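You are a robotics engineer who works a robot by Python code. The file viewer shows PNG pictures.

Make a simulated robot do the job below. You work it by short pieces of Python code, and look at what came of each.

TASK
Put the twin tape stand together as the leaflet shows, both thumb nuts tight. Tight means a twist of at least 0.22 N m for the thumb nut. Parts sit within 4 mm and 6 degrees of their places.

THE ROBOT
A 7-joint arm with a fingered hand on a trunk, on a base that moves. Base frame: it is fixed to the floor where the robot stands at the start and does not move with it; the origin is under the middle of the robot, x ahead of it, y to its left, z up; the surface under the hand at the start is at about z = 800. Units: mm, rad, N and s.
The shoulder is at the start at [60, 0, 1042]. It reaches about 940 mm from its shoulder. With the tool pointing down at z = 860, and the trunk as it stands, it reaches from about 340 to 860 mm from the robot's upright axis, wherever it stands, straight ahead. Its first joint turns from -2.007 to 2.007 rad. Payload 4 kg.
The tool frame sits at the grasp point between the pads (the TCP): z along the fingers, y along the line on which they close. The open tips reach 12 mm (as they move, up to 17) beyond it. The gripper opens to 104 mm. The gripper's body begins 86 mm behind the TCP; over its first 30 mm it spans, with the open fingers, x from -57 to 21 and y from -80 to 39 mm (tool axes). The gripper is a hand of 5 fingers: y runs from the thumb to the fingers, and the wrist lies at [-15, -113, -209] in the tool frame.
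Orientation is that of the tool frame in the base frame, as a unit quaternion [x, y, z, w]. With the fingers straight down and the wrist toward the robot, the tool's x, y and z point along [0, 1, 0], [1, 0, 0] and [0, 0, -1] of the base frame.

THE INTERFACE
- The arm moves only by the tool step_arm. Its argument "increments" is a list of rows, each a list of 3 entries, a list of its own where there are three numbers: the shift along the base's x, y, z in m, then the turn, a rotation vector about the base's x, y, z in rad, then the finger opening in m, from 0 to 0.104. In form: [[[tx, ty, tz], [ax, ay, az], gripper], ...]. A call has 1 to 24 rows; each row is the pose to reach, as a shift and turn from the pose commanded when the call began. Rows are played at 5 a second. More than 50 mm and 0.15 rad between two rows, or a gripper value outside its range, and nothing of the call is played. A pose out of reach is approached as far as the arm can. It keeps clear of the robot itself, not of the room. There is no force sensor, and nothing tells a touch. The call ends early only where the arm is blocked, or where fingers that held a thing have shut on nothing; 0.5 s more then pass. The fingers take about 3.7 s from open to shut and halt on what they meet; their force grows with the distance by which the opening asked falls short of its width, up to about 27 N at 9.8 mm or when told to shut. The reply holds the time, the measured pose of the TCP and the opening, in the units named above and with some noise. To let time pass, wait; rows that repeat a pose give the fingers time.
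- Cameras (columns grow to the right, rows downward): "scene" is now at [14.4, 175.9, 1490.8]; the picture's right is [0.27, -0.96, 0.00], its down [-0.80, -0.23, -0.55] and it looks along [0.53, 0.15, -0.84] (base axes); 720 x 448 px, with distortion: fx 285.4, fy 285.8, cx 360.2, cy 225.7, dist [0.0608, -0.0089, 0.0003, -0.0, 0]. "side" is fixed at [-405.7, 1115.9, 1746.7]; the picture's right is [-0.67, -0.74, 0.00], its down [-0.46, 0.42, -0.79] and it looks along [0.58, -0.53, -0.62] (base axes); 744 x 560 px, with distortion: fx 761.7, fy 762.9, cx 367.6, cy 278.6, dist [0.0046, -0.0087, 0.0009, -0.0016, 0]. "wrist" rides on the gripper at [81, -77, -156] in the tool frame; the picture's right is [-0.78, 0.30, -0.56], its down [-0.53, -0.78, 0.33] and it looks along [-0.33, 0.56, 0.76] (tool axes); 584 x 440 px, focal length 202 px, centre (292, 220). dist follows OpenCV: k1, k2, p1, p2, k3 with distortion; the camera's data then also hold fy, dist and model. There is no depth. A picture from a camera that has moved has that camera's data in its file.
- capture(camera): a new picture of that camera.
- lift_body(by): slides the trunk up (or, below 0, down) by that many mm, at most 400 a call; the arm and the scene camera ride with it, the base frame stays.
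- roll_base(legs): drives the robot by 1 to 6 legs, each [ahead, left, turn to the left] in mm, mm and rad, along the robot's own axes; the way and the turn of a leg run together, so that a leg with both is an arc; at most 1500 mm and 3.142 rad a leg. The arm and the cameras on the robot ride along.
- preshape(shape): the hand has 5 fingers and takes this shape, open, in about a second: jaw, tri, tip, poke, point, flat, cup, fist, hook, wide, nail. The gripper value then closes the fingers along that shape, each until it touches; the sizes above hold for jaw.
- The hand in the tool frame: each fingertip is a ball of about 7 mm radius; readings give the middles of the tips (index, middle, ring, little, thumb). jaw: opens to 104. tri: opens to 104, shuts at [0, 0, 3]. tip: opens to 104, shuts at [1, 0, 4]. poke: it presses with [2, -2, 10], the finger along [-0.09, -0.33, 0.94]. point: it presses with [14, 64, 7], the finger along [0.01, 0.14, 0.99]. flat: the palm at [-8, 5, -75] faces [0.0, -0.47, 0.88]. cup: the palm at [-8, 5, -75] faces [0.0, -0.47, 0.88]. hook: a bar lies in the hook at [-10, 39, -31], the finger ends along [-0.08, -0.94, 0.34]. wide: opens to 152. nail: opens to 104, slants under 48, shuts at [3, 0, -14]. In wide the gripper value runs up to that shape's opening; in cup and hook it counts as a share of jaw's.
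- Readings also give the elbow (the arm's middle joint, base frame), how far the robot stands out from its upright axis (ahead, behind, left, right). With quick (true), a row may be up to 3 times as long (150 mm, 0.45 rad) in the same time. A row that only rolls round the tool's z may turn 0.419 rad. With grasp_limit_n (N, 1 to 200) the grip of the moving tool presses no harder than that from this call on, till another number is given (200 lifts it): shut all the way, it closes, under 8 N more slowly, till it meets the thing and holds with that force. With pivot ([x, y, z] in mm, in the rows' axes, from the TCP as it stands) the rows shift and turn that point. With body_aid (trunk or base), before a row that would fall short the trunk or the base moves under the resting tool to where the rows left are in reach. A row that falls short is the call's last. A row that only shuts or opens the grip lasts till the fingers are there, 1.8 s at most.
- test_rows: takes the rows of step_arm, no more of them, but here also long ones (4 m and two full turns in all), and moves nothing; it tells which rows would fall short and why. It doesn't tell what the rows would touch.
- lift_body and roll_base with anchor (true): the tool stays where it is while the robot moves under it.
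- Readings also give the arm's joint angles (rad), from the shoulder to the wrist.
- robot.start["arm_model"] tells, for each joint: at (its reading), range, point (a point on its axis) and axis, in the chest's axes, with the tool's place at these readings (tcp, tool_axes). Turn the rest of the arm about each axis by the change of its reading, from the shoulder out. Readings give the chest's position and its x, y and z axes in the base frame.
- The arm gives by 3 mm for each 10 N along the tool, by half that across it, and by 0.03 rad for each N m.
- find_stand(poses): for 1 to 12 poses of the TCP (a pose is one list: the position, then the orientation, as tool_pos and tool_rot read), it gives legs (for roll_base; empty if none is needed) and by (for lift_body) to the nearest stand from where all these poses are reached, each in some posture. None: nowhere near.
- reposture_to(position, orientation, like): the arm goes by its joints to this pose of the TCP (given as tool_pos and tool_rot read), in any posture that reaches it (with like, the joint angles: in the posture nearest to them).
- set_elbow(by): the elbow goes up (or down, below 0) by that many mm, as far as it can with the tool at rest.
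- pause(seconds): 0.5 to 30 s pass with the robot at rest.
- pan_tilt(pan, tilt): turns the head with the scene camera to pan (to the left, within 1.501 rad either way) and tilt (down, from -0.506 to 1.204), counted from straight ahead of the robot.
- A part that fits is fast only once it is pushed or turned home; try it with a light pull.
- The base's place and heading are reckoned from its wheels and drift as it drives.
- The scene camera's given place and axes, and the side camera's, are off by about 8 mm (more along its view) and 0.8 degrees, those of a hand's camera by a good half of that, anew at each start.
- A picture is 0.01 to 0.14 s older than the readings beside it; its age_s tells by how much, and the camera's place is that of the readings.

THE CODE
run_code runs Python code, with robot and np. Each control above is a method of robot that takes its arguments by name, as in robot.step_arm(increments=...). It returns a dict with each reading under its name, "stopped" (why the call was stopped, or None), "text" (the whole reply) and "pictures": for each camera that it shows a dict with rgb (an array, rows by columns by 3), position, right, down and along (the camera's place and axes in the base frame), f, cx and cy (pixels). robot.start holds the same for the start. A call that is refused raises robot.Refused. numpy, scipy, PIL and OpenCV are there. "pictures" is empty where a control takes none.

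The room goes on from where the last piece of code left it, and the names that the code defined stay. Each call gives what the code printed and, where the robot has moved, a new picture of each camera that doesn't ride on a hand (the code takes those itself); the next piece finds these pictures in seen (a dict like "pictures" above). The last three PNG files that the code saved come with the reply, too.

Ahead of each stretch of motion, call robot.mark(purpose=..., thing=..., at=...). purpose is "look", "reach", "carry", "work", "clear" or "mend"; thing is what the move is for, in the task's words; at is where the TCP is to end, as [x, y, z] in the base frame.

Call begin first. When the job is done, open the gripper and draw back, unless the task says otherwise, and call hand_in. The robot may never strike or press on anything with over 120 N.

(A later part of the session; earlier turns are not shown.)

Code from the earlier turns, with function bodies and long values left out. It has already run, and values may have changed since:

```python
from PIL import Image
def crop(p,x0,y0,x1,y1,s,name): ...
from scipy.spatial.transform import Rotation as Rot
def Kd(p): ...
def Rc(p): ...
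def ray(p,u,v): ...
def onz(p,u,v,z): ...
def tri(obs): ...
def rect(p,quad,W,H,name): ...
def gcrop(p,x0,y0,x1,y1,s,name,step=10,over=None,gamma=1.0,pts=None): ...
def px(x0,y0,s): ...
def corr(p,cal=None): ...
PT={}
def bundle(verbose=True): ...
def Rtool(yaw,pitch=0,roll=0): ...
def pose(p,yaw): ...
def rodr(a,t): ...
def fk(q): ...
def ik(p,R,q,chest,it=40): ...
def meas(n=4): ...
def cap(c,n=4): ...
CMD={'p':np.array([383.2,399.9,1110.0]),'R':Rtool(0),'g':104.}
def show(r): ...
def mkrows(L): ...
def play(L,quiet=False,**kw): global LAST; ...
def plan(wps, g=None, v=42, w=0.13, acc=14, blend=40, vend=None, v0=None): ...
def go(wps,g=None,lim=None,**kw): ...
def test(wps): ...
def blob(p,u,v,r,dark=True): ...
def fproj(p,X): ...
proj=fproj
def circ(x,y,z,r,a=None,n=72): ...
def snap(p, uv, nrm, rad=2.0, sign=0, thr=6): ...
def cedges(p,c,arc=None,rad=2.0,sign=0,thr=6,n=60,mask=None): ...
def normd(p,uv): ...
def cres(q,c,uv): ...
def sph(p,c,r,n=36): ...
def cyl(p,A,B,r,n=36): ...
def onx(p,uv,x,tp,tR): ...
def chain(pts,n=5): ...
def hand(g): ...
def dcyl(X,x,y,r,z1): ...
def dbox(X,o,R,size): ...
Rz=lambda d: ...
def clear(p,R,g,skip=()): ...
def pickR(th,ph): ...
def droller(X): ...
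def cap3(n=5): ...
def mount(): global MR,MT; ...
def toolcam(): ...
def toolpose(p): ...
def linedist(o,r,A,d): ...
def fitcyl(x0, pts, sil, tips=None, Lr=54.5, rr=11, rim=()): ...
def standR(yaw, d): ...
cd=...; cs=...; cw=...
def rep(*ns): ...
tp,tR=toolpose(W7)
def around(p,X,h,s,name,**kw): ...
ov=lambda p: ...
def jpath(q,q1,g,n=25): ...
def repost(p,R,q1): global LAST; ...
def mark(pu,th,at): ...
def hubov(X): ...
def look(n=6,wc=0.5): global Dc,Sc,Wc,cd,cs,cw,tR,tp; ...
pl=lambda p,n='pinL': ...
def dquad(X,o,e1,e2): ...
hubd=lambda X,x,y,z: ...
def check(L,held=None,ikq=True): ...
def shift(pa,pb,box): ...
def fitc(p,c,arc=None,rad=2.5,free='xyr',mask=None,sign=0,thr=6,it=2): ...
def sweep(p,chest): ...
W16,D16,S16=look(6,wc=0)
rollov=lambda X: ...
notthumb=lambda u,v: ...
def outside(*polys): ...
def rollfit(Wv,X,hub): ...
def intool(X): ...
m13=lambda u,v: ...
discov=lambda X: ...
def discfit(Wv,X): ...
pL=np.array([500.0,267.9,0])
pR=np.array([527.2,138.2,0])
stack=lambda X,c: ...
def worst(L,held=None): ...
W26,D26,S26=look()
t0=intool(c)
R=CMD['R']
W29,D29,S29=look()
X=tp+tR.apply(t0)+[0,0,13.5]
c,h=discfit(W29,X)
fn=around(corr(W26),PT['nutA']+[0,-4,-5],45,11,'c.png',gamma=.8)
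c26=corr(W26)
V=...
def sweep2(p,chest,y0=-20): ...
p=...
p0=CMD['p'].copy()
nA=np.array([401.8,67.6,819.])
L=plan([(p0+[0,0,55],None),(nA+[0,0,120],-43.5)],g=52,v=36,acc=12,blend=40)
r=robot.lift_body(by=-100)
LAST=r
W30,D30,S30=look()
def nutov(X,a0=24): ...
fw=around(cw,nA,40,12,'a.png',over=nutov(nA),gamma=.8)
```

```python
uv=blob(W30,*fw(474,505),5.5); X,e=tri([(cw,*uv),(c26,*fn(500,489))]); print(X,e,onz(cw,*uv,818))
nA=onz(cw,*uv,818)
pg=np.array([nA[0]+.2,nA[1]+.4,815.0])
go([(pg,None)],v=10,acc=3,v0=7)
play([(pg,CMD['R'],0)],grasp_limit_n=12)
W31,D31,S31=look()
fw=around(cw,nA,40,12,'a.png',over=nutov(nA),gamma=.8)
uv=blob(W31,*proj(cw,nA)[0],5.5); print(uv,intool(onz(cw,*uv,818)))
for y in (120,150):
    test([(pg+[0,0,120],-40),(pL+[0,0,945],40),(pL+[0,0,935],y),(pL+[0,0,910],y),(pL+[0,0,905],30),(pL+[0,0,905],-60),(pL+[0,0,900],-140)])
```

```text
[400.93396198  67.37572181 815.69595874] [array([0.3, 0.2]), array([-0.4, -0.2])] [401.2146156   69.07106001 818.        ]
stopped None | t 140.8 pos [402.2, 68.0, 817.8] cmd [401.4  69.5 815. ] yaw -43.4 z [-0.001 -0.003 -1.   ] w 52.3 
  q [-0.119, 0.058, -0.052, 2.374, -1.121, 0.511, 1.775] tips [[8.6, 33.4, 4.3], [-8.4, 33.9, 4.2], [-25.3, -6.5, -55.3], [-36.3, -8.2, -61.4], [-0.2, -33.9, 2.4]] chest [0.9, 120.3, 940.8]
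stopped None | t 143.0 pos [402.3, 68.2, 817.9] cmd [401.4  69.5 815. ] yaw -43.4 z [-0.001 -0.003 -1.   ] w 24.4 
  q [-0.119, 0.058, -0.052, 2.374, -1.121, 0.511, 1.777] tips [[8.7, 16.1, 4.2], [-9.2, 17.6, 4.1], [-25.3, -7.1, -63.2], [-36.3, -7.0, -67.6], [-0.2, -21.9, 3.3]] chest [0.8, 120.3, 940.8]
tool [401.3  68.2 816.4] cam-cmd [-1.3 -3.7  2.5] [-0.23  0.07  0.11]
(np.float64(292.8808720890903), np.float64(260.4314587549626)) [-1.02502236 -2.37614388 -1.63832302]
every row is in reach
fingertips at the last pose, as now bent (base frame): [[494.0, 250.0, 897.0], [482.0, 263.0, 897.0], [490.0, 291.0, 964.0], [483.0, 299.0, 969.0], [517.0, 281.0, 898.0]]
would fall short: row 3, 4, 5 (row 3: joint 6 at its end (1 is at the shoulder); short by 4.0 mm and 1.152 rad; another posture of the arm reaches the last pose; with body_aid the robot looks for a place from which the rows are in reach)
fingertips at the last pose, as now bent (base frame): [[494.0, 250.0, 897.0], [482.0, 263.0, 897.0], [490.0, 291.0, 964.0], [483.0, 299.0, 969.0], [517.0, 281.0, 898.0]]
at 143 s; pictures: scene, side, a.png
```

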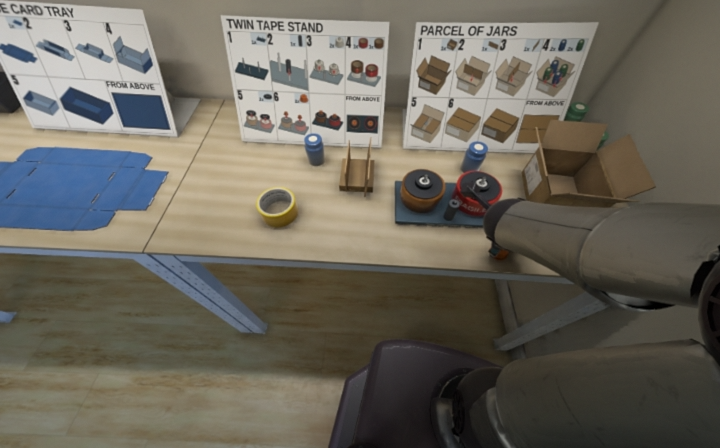

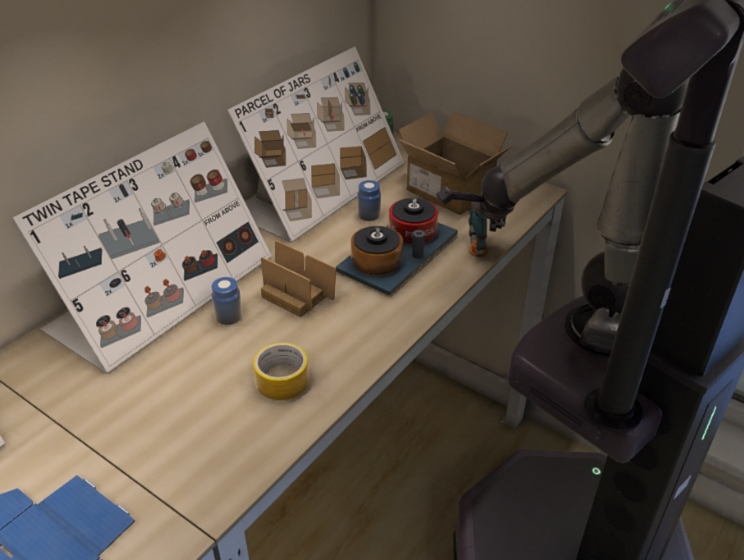

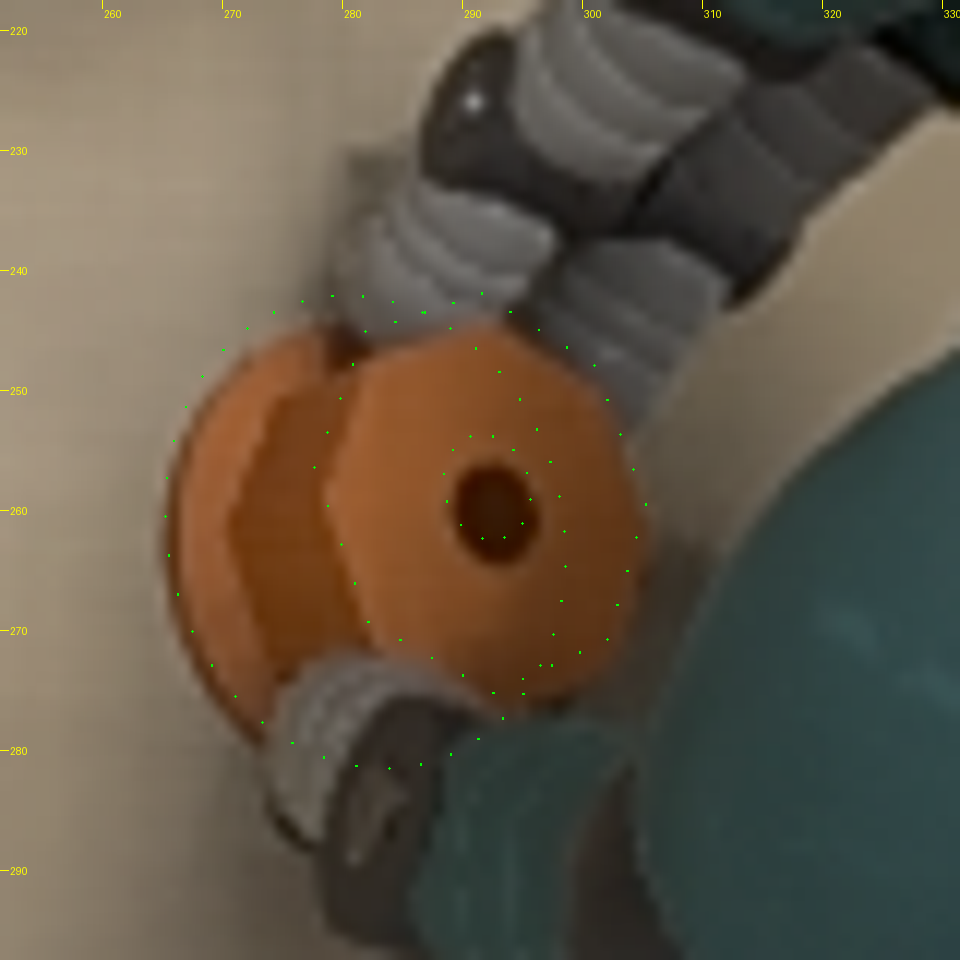

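```python
def unwrap(Rs):
    out=[];prev=np.zeros(3)
    for R in Rs:
        v=R.as_rotvec();n=np.linalg.norm(v); ax=v/n if n>1e-9 else prev/(np.linalg.norm(prev)+1e-12)
        v=min([ax*(n+2*np.pi*k) for k in (-1,0,1)],key=lambda c:np.linalg.norm(c-prev)); out.append(v);prev=v
    return out
def mkrows(L):
    rv=unwrap([R*CMD['R'].inv() for p,R,g in L])
    return [[list(map(float,(np.array(p)-CMD['p'])/1000)),list(map(float,v)),float(g)/1000] for (p,R,g),v in zip(L,rv)]
def plan(wps,g=None,v=42,w=0.13,acc=14,blend=40,vend=None,v0=None):
    Ps=[CMD['p']];Rs=[CMD['R']]
    for p,R in wps:
        Ps.append(np.array(p,float)); Rs.append(Rs[-1] if R is None else (R if isinstance(R,Rot) else Rtool(R)))
    k=v/w
    X=np.array([np.r_[p,k*rv] for p,rv in zip(Ps,unwrap([R*Rs[0].inv() for R in Rs]))])
    pts=[X[0]]
    for i in range(1,len(X)-1):
        a,b=X[i-1]-X[i],X[i+1]-X[i]; la,lb=np.linalg.norm(a),np.linalg.norm(b); d=min(blend,la/2,lb/2)
        A,B=X[i]+a*d/la,X[i]+b*d/lb
        pts+=[(1-t)**2*A+2*t*(1-t)*X[i]+t*t*B for t in np.linspace(0,1,12)]
    pts=np.array(pts+[X[-1]]); s=np.r_[0,np.cumsum(np.linalg.norm(np.diff(pts,axis=0),axis=1))]; S=s[-1]
    n=1
    while True:
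        i=np.arange(n); st=np.minimum(v,np.minimum((v0 or acc)+acc*i,(vend or acc)+acc*(n-1-i)))
        if st.sum()>=S: break
        n+=1
    ss=np.cumsum(st)/st.sum()*S
    Y=np.array([np.interp(ss,s,pts[:,j]) for j in range(6)]).T
    g=CMD['g'] if g is None else g
    return [(y[:3],Rot.from_rotvec(y[3:]/k)*Rs[0],g) for y in Y]
for y in (140,160):
    test([(pg+[0,0,120],-40),(pL+[0,0,945],40),(pL+[0,0,935],y),(pL+[0,0,910],y),(pL+[0,0,905],30),(pL+[0,0,905],-60),(pL+[0,0,900],-135)])
tn=np.array([-1.6,-1.7,0]); Y0=140; pt=pL-Rtool(Y0).apply(tn)
L=plan([(pg+[0,5,95],-40),([445,190,940],20),(pt+[0,0,940],Y0-10),(pt+[0,0,923],Y0)],v=30,w=.14,acc=8,v0=5,vend=5,blend=30)
w=worst(L[3:],circ(0,0,18,20)); print(w,len(L)); assert min(w.values())>8
mark('carry','thumb nut',pt+[0,0,912]); play(L); print(LAST['text'])
W32,D32,S32=look()
X=tp+tR.apply(tn+[0,0,-.5])
fw=around(cw,X-[0,0,20],55,9,'a.png',over=nutov(X,24+183.5)+discov(pL+[0,0,880])+[pL+[0,0,898]],gamma=.7)
fd=around(cd,X-[0,0,20],30,16,'b.png',over=[pL+[0,0,898]],gamma=.7)
fs=around(cs,X-[0,0,20],25,20,'c.png',over=[pL+[0,0,898]],gamma=.7)
```

```text
every row is in reach
fingertips at the last pose, as now bent (base frame): [[495.0, 249.0, 897.0], [482.0, 261.0, 897.0], [488.0, 290.0, 964.0], [480.0, 297.0, 969.0], [516.0, 282.0, 898.0]]
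every row is in reach
fingertips at the last pose, as now bent (base frame): [[495.0, 249.0, 897.0], [482.0, 261.0, 897.0], [488.0, 290.0, 964.0], [480.0, 297.0, 969.0], [516.0, 282.0, 898.0]]
{'held-stackL': 13.6, 'stackL': 18.0} 31
stopped None | t 150.1 pos [499.0, 267.3, 924.0] cmd [497.7 267.8 923. ] yaw 139.8 z [-0.003 -0.003 -1.   ] w 22.8 
  q [-0.426, 0.654, -0.445, 1.222, 0.681, 1.827, -2.443] tips [[8.8, 15.1, 3.6], [-9.2, 17.6, 4.1], [-25.6, -4.1, -64.6], [-37.1, -5.2, -70.5], [-0.2, -21.9, 3.3]] chest [2.7, 119.2, 942.2]
t: 150.1
tool_pos: [499.0, 267.3, 924.0]
tool_rot: [-0.421, 0.907, -0.001, -0.002]
width: 22.8
shape: tri
fingertips: [[8.8, 15.1, 3.6], [-9.2, 17.6, 4.1], [-25.6, -4.1, -64.6], [-37.1, -5.2, -70.5], [-0.2, -21.9, 3.3]]
joint angles: [-0.426, 0.654, -0.445, 1.222, 0.681, 1.827, -2.443]
elbow: [253.0, 205.1, 1221.4]
joints allow a turn about the tool's z of: [4.887, -0.873]
trunk travel left (down, up): [-522.0, 468.0]
robot x, y, heading: [0.6, 117.9, -0.004]
stands out: [651.0, 276.0, 276.0, 276.0]
chest position: [2.7, 119.2, 942.2]
chest axes: [[1.0, -0.0009, -0.0017], [0.0009, 1.0, -0.0012], [0.0017, 0.0012, 1.0]]
head pan, tilt: [0.274, 0.99]
tool [498.  267.5 923.4] cam-cmd [ 0.1 -0.5  0.5] [-0.19  0.16 -0.01]
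at 150 s; pictures: scene, side, a.png, b.png, c.png
```

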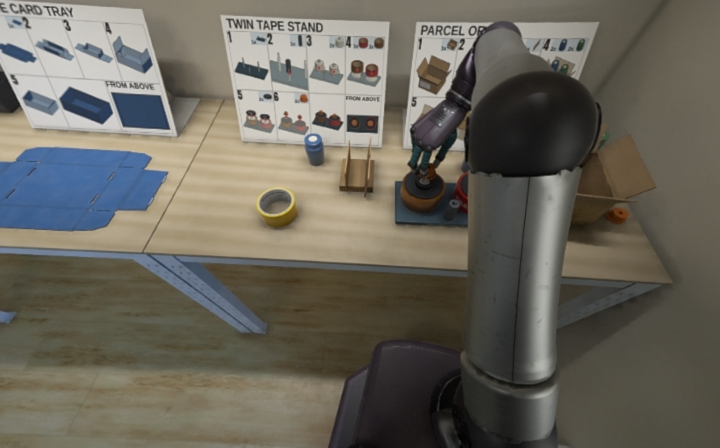

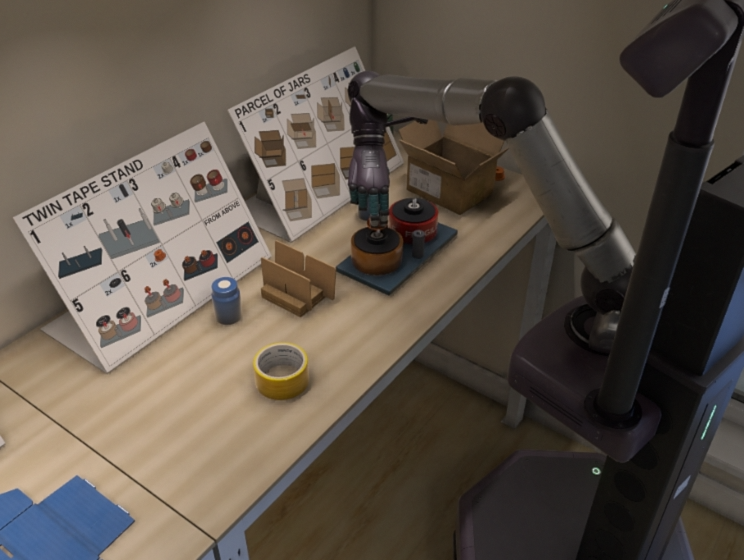

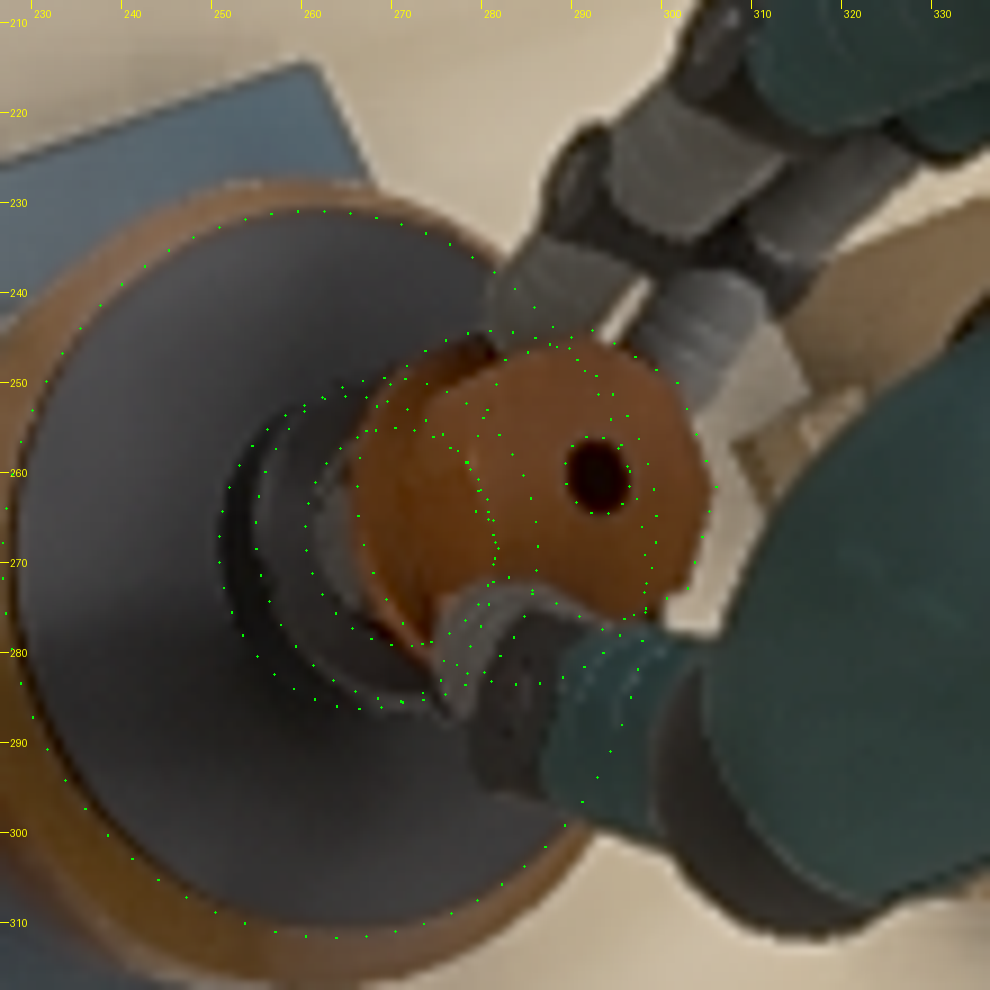

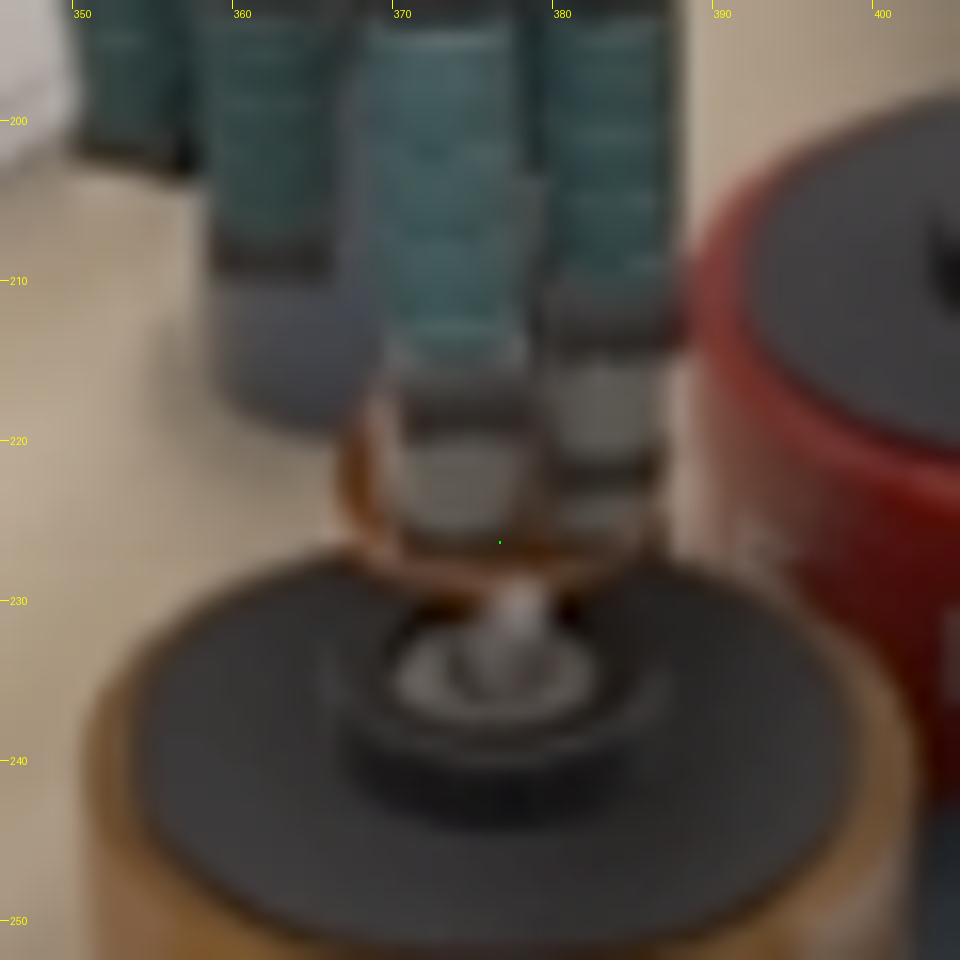

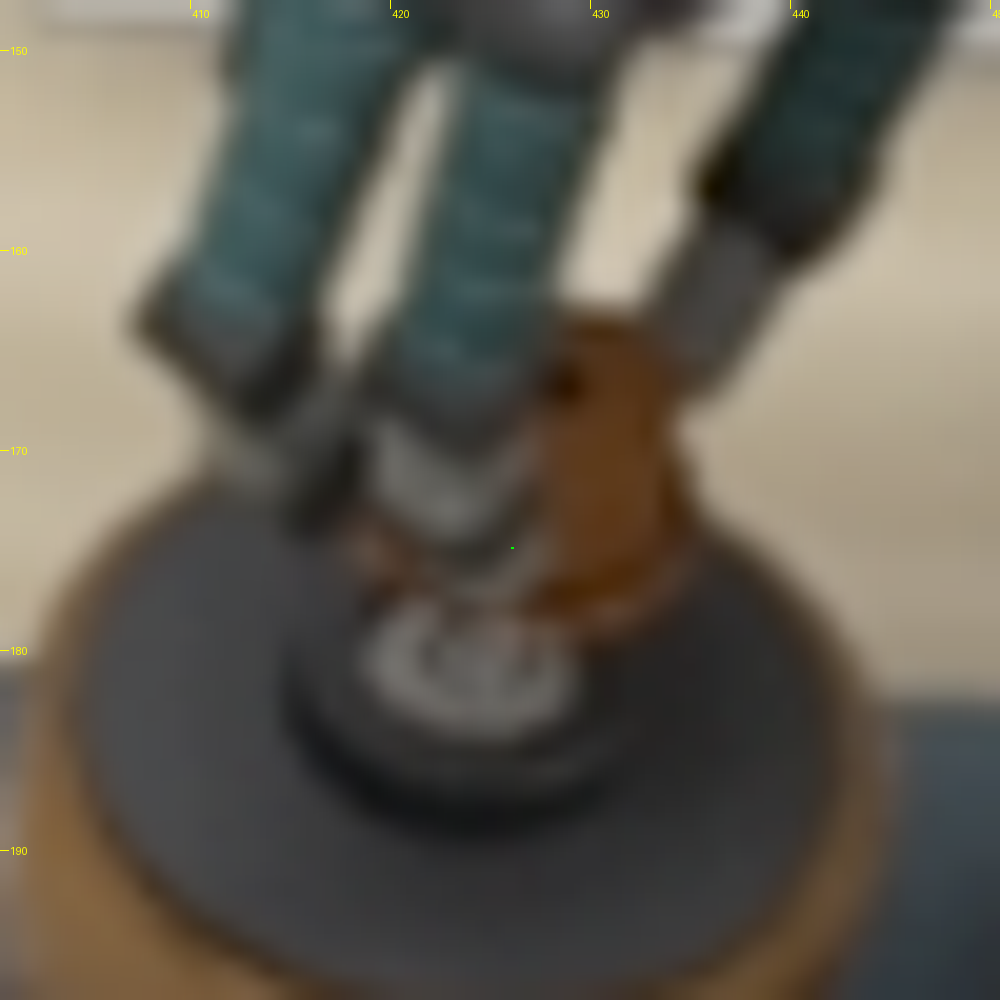

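```python
p=CMD['p'].copy(); R=CMD['R']
play([(p-[0,0,d],R,0) for d in (3,6,8.5,11)])
W33,D33,S33=look(wc=0.2)
def nutview(Wv=None,c=None):
    c=pL if c is None else c
    X=tp+tR.apply(tn+[0,0,-.5])
    ims=[]
    for q,h,s in ((cw,32,9),(cd,18,16),(cs,16,18)):
        u,v=proj(q,c+[0,0,897])[0]; ims.append(gcrop(q,int(u)-h,int(v)-h,int(u)+h,int(v)+h,s,None,gamma=.65))
    im=Image.new('RGB',(576*3,576))
    for i,a in enumerate(ims): im.paste(a,(576*i,0))
    im.save('a.png')
    print('hole px',np.round(blob(Wc,293,260.4,5.5),2),'disc',fitc(Wc,[c[0],c[1],867.5,46.0],arc=(0,105),rad=3,free='xyz'))
print(blob(W32,293,260.4,5.5),fitc(W32,[pL[0],pL[1],867.5,46.0],arc=(0,105),rad=3,free='xyz'))
nutview()
```

```text
stopped None | t 151.3 pos [498.6, 267.0, 915.0] cmd [497.7 267.8 912. ] yaw 139.9 z [-0.003 -0.003 -1.   ] w 22.9 
  q [-0.426, 0.661, -0.44, 1.237, 0.679, 1.808, -2.456] tips [[9.5, 16.0, 4.2], [-9.2, 17.6, 4.1], [-25.6, -4.1, -64.6], [-37.1, -5.2, -70.5], [-0.2, -21.9, 3.3]] chest [2.4, 119.1, 942.2]
tool [498.4 267.4 914. ] cam-cmd [ 0.9 -0.3  2. ] [-0.22  0.2  -0.  ]
(np.float64(292.92185744601585), np.float64(260.57268074216694)) (array([499.75088465, 267.60408974, 868.90460617,  46.        ]), 67, 0.17)
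hole px [293.07 260.51] disc (array([500.54393822, 267.56149291, 868.45772517,  46.        ]), 66, 0.16)
at 151 s; pictures: scene, side, a.png
```

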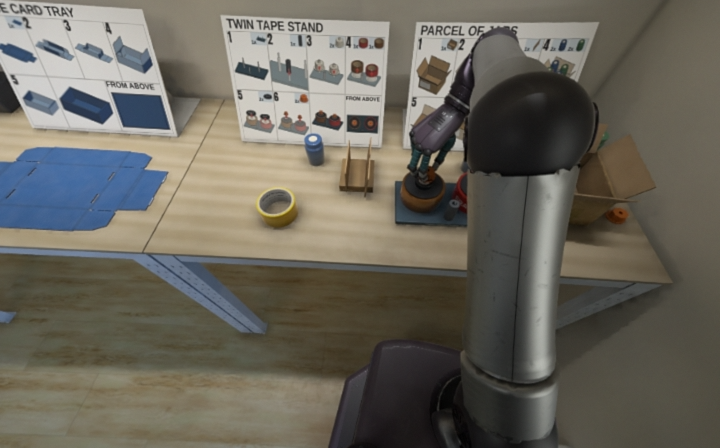

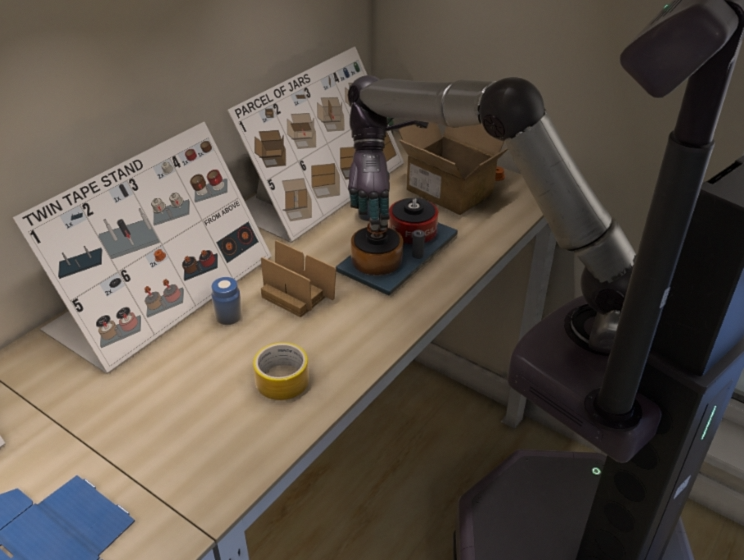

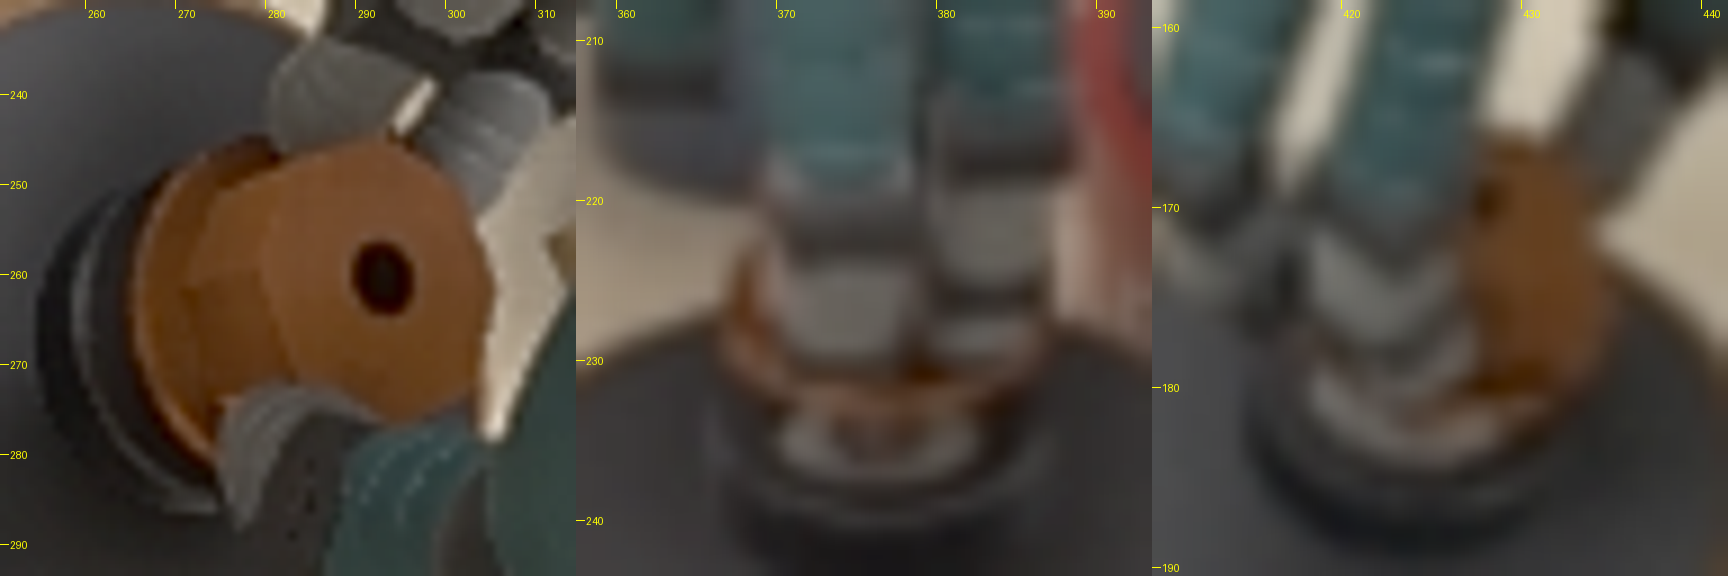

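```python
def turnrows(c,y0,y1,z0,z1,off,g,step=8.2):
    n=int(np.ceil(abs(y1-y0)/step)); return [(np.array([c[0],c[1],z0+(z1-z0)*s])-Rtool(y0+(y1-y0)*s).apply([off[0],off[1],0]),Rtool(y0+(y1-y0)*s),g) for s in np.arange(1,n+1)/n]
def state(c):
    look(4,wc=0.0); 
    d=fitc(Wc,[c[0],c[1],868.3,46.0],arc=(0,105),rad=3,free='xyz')[0]; dt=intool(d)
    print('disc in tool',dt.round(2)); nutview(c=c)
print(intool([500.54,267.56,868.46]))
mark('work','thumb nut',pL+[0,0,900])
play(turnrows(pL,140,50,912,909.5,tn,0))
state(pL)
```

```text
[-1.76940469 -1.52234613 45.52380998]
stopped None | t 154.0 pos [500.5, 269.1, 911.5] cmd [499.9 270.2 909.5] yaw 49.9 z [ 0.001  0.002 -1.   ] w 23.5 
  q [-0.744, 0.257, -0.696, 1.854, 0.902, 0.794, -1.328] tips [[9.9, 15.3, 3.5], [-9.2, 17.6, 4.1], [-25.6, -4.1, -64.6], [-37.1, -5.2, -70.5], [-0.2, -21.9, 3.3]] chest [1.4, 119.0, 941.2]
tool [500.7 269.  911.4] cam-cmd [ 1.1 -1.4  1.7] [ 0.11 -0.05 -0.21]
disc in tool [-0.52 -1.83 41.5 ]
hole px [292.86 260.41] disc (array([500.01952441, 267.32382447, 869.79849688,  46.        ]), 62, 0.12)
at 154 s; pictures: scene, side, a.png
```

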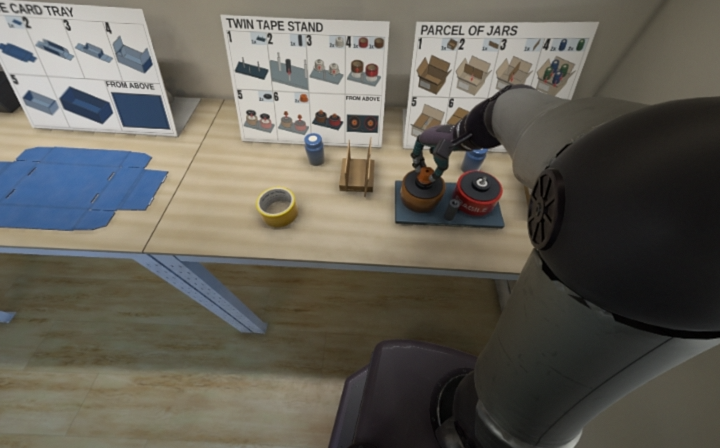

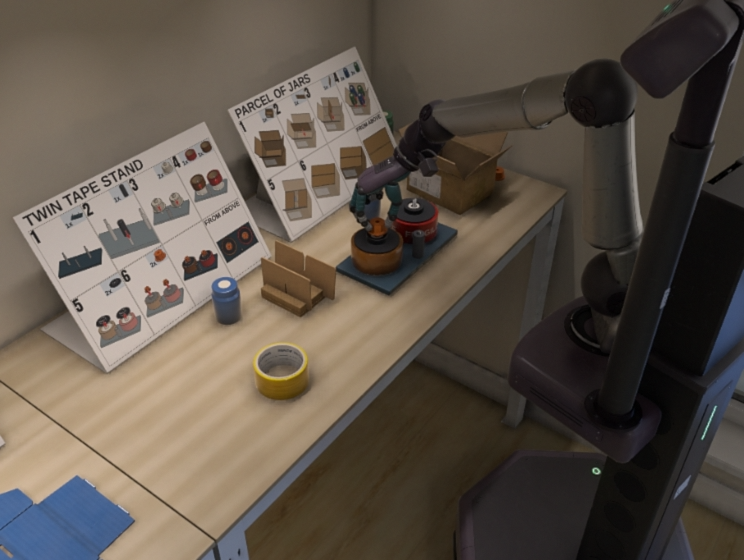

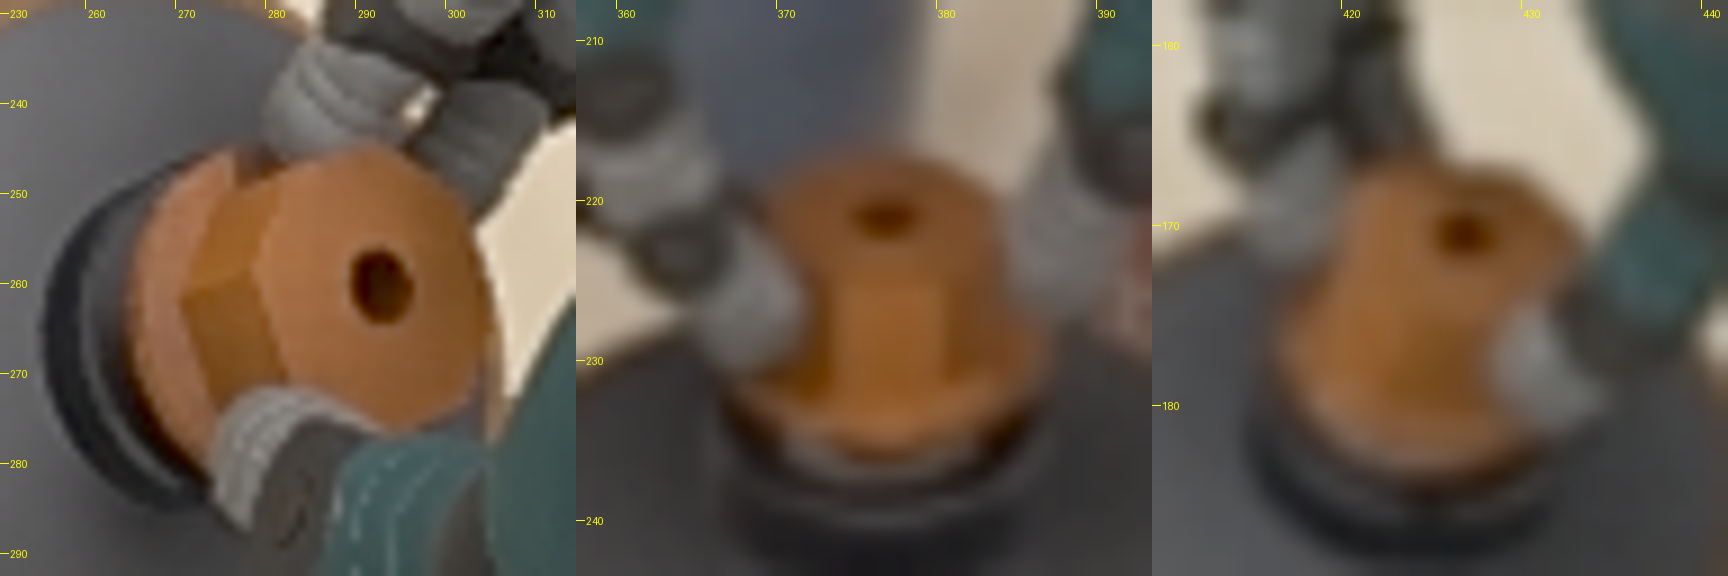

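```python
def sidez(c):
    q=corr(Dc); uv=blob(Dc,*proj(q,[c[0],c[1],tp[2]+.5])[0],2.8); r=ray(q,*uv); o=q['position']; t=((np.array(c[:2])-o[:2])@r[:2])/(r[:2]@r[:2]); return (o+t*r).round(2)
print(sidez([498.6,268.4]))
play(turnrows(pL,50,-40,909.5,905.5,tn,0))
state(pL); print(sidez([498.6,268.4]))
```

```text
[498.93 268.76 911.17]
stopped None | t 156.8 pos [502.3, 267.0, 906.4] cmd [502.3 268.  905.5] yaw -40.4 z [ 0.002  0.001 -1.   ] w 21.4 
  q [-1.557, 0.845, -1.538, 1.787, 0.442, 0.874, 0.735] tips [[9.9, 15.3, 3.5], [-9.2, 17.6, 4.1], [-25.6, -4.1, -64.6], [-37.1, -5.2, -70.5], [-0.8, -21.5, 3.0]] chest [1.3, 120.4, 941.5]
tool [501.9 266.9 905.8] cam-cmd [-0.9 -1.2 -0.4] [-0.07 -0.12 -0.36]
disc in tool [-0.9  -3.38 37.3 ]
hole px [293.18 260.64] disc (array([498.79300662, 268.37491709, 868.43424029,  46.        ]), 63, 0.14)
[497.2  266.91 897.33]
at 157 s; pictures: scene, side, a.png
```

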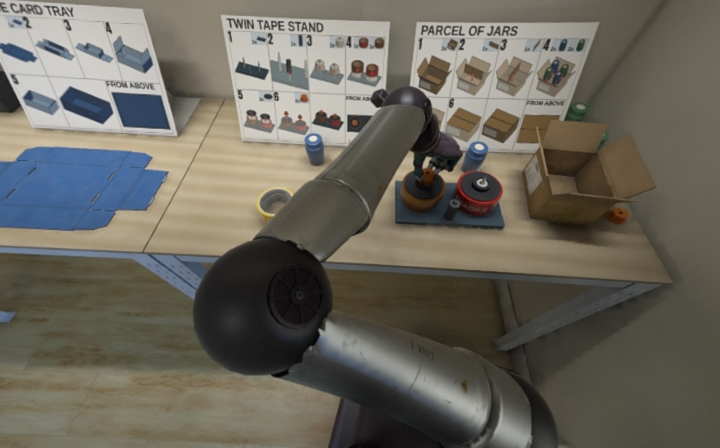

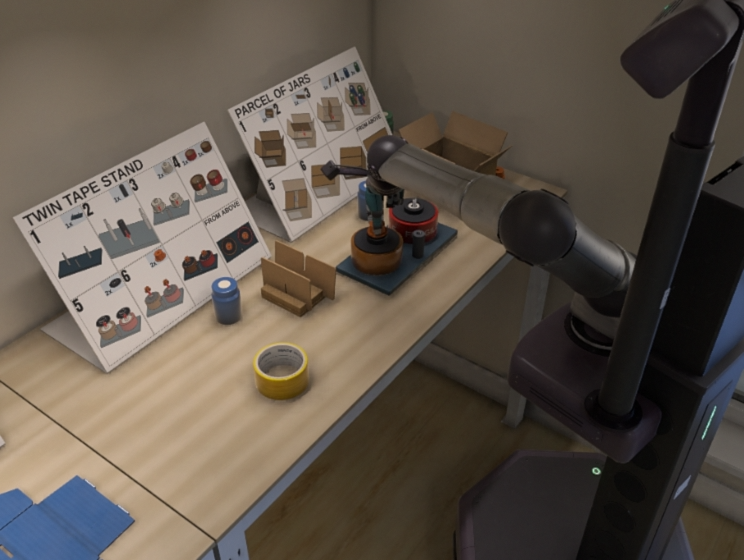

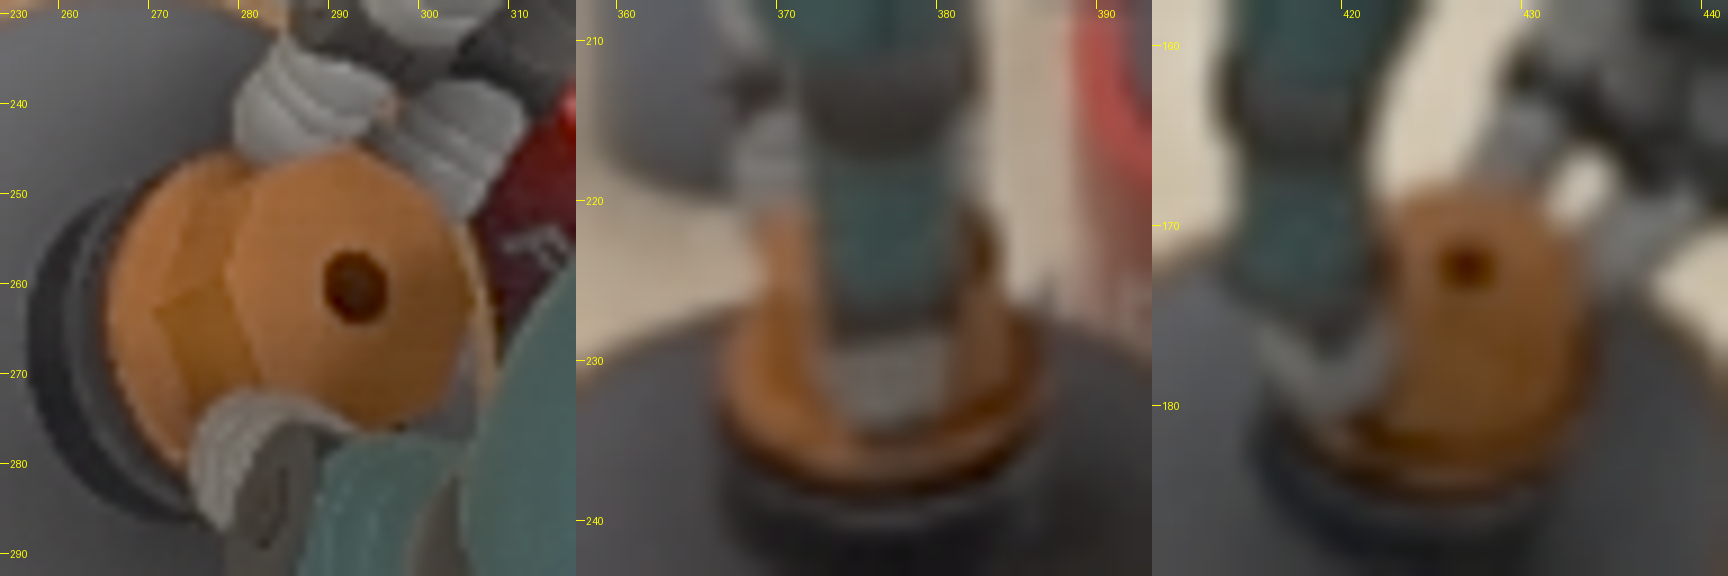

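```python
print(LAST['text'])
p=CMD['p'].copy(); R=CMD['R']
play([(p-[0,0,d],R,0) for d in (2,3.5,5)])
state(pL)
```

```text
t: 156.8
tool_pos: [502.3, 267.0, 906.4]
tool_rot: [0.908, 0.42, 0.001, 0.0]
width: 21.4
shape: tri
fingertips: [[9.9, 15.3, 3.5], [-9.2, 17.6, 4.1], [-25.6, -4.1, -64.6], [-37.1, -5.2, -70.5], [-0.8, -21.5, 3.0]]
joint angles: [-1.557, 0.845, -1.538, 1.787, 0.442, 0.874, 0.735]
elbow: [64.6, 382.6, 1173.7]
joints allow a turn about the tool's z of: [2.094, -4.189]
trunk travel left (down, up): [-522.0, 468.0]
robot x, y, heading: [0.6, 117.9, -0.004]
stands out: [546.0, 276.0, 339.0, 276.0]
chest position: [1.3, 120.4, 941.5]
chest axes: [[1.0, -0.0009, -0.0007], [0.0009, 1.0, -0.0017], [0.0007, 0.0017, 1.0]]
head pan, tilt: [0.274, 0.99]
stopped None | t 157.7 pos [501.5, 267.8, 904.7] cmd [502.3 268.  900.5] yaw -40.2 z [ 0.006  0.001 -1.   ] w 22.5 
  q [-1.559, 0.846, -1.536, 1.791, 0.443, 0.866, 0.733] tips [[9.9, 15.3, 3.5], [-9.2, 17.3, 2.1], [-25.6, -4.1, -64.6], [-37.1, -5.2, -70.5], [-1.2, -22.0, 2.2]] chest [1.0, 120.4, 941.7]
tool [501.4 267.1 904.1] cam-cmd [-1.  -1.7  3. ] [-0.08 -0.36 -0.21]
disc in tool [-0.8  -3.13 35.82]
hole px [294.14 260.75] disc (array([498.73908063, 268.41141184, 868.11173631,  46.        ]), 64, 0.17)
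at 158 s; pictures: scene, side, a.png
```

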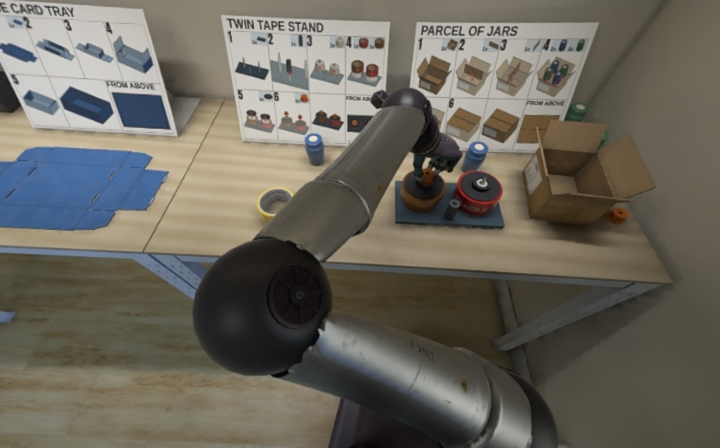

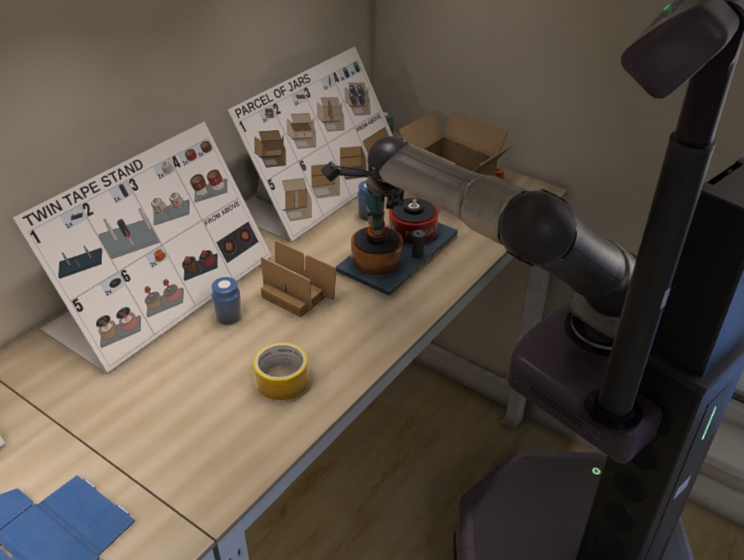

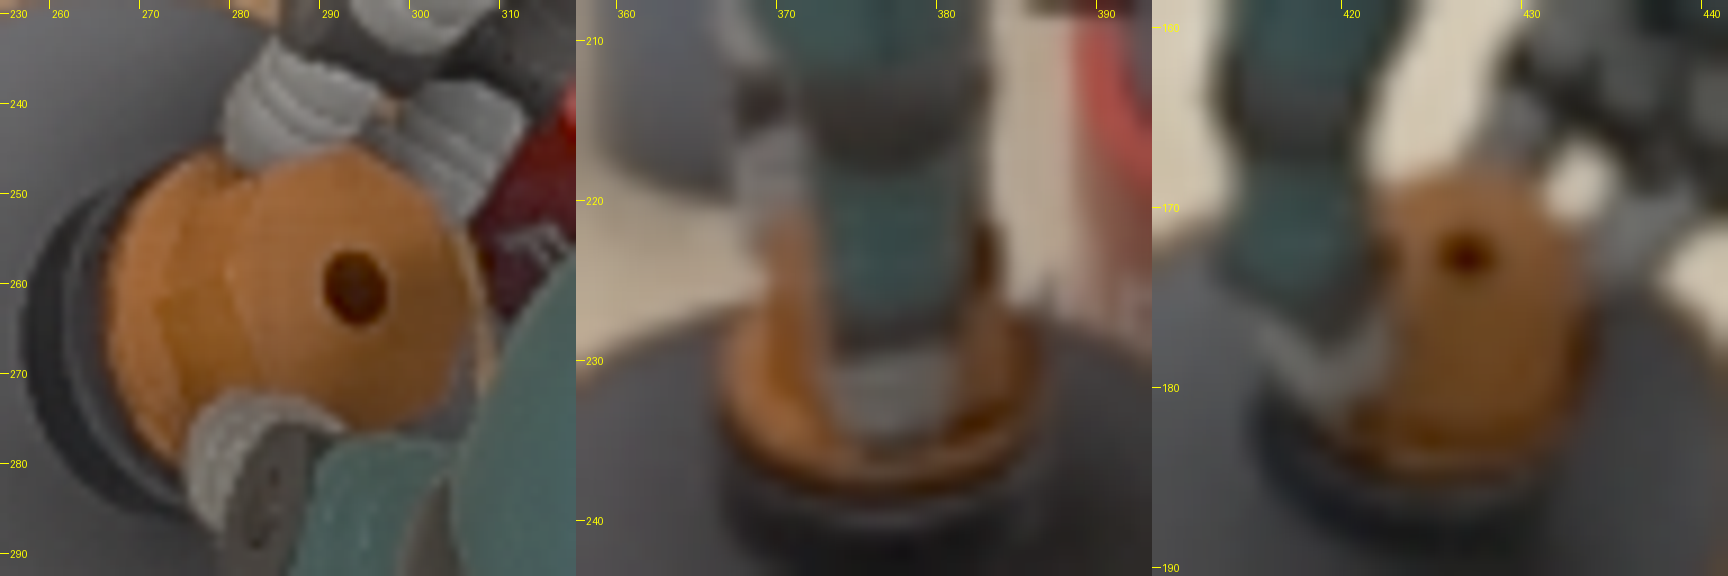

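```python
Dprev,Sprev=Dc,Sc
cL=pL+[-0.7,0.4,0]
L=turnrows(cL,-40,-150,903.5,902.5,tn,0); print(robot.test_rows(increments=mkrows(L))['text'][:200])
play(L)
state(pL); print(LAST['elbow'],LAST.get("joints allow a turn about the tool's z of"))
```

```text
every row is in reach
fingertips at the last pose, as now bent (base frame): [[491.0, 250.0, 900.0], [480.0, 264.0, 900.0], [490.0, 289.0, 968.0], [485.0, 300.0, 973.0], [518.0, 277.0, 901.0]]
stopped None | t 161.0 pos [499.2, 264.2, 905.0] cmd [498.6 266.1 902.5] yaw -150.3 z [-0.001 -0.006 -1.   ] w 24.1 
  q [-0.855, 0.911, -0.97, 1.101, 0.387, 2.014, 2.588] tips [[9.0, 16.2, 4.0], [-9.5, 18.3, 3.0], [-25.6, -4.1, -64.6], [-37.1, -5.2, -70.5], [0.0, -21.7, 3.6]] chest [1.9, 119.7, 942.6]
tool [498.6 264.3 904.8] cam-cmd [-0.5 -1.7  2.2] [-0.33  0.19 -0.33]
disc in tool [-2.09 -3.04 35.16]
hole px [293.82 259.78] disc (array([500.11540694, 267.39527269, 869.58323229,  46.        ]), 68, 0.11)
[241.3, 325.9, 1155.6] [0.175, -2.618]
at 161 s; pictures: scene, side, a.png
```

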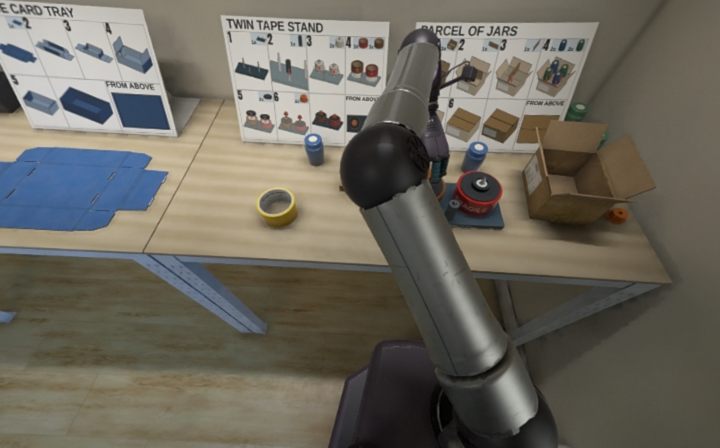

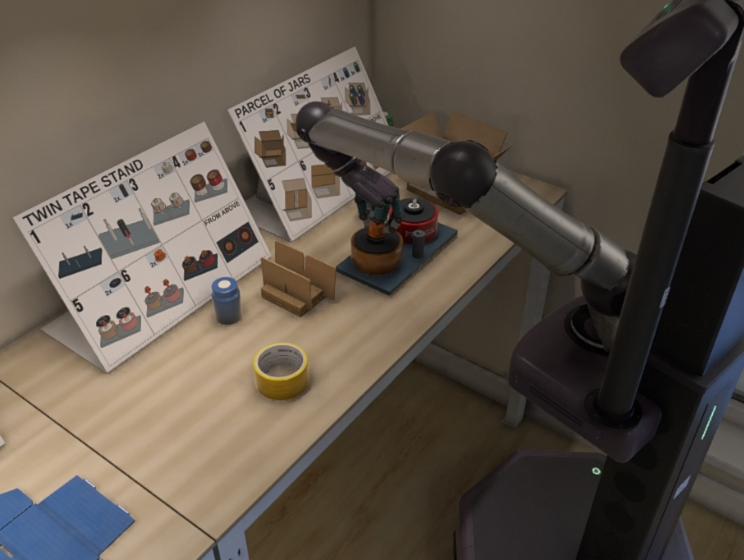

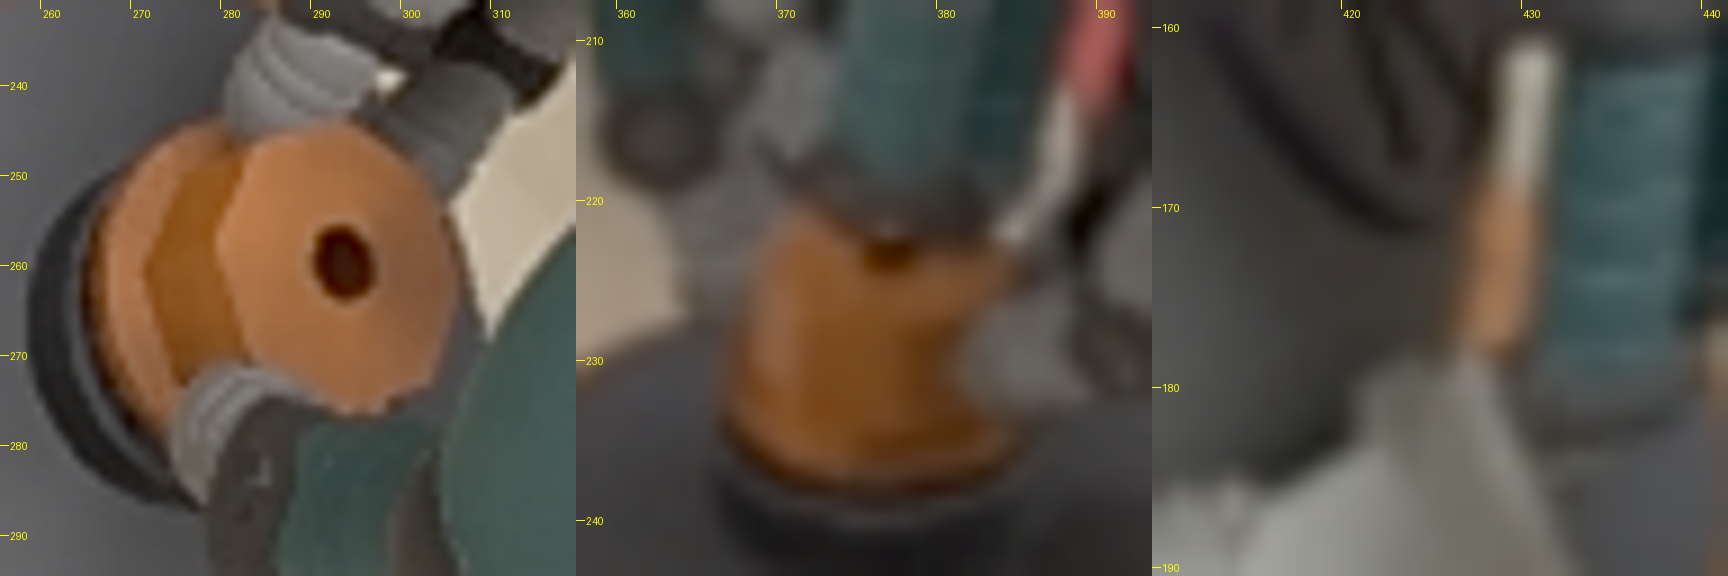

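```python
def rollrows(c,y0,y1,z0,z1,g,step=16):
    n=int(np.ceil(abs(y1-y0)/step))+1; st=np.ones(n); st[0]=st[-1]=.5; ss=np.cumsum(st)/st.sum()
    return [(np.array([c[0],c[1],z0+(z1-z0)*s]),Rtool(y0+(y1-y0)*s),g) for s in ss]
cL=np.array([499.7,268.6])
L=[(np.array([*cL,904.5]),Rtool(-146),48)]+rollrows(cL,-146,120,904.5,904.5,48)
print(robot.test_rows(increments=mkrows(L))['text'][:300])
```

```text
every row is in reach
fingertips at the last pose, as now bent (base frame): [[484.0, 277.0, 902.0], [500.0, 288.0, 902.0], [524.0, 277.0, 970.0], [535.0, 282.0, 975.0], [511.0, 249.0, 902.0]]
at 161 s; pictures: scene, side
```

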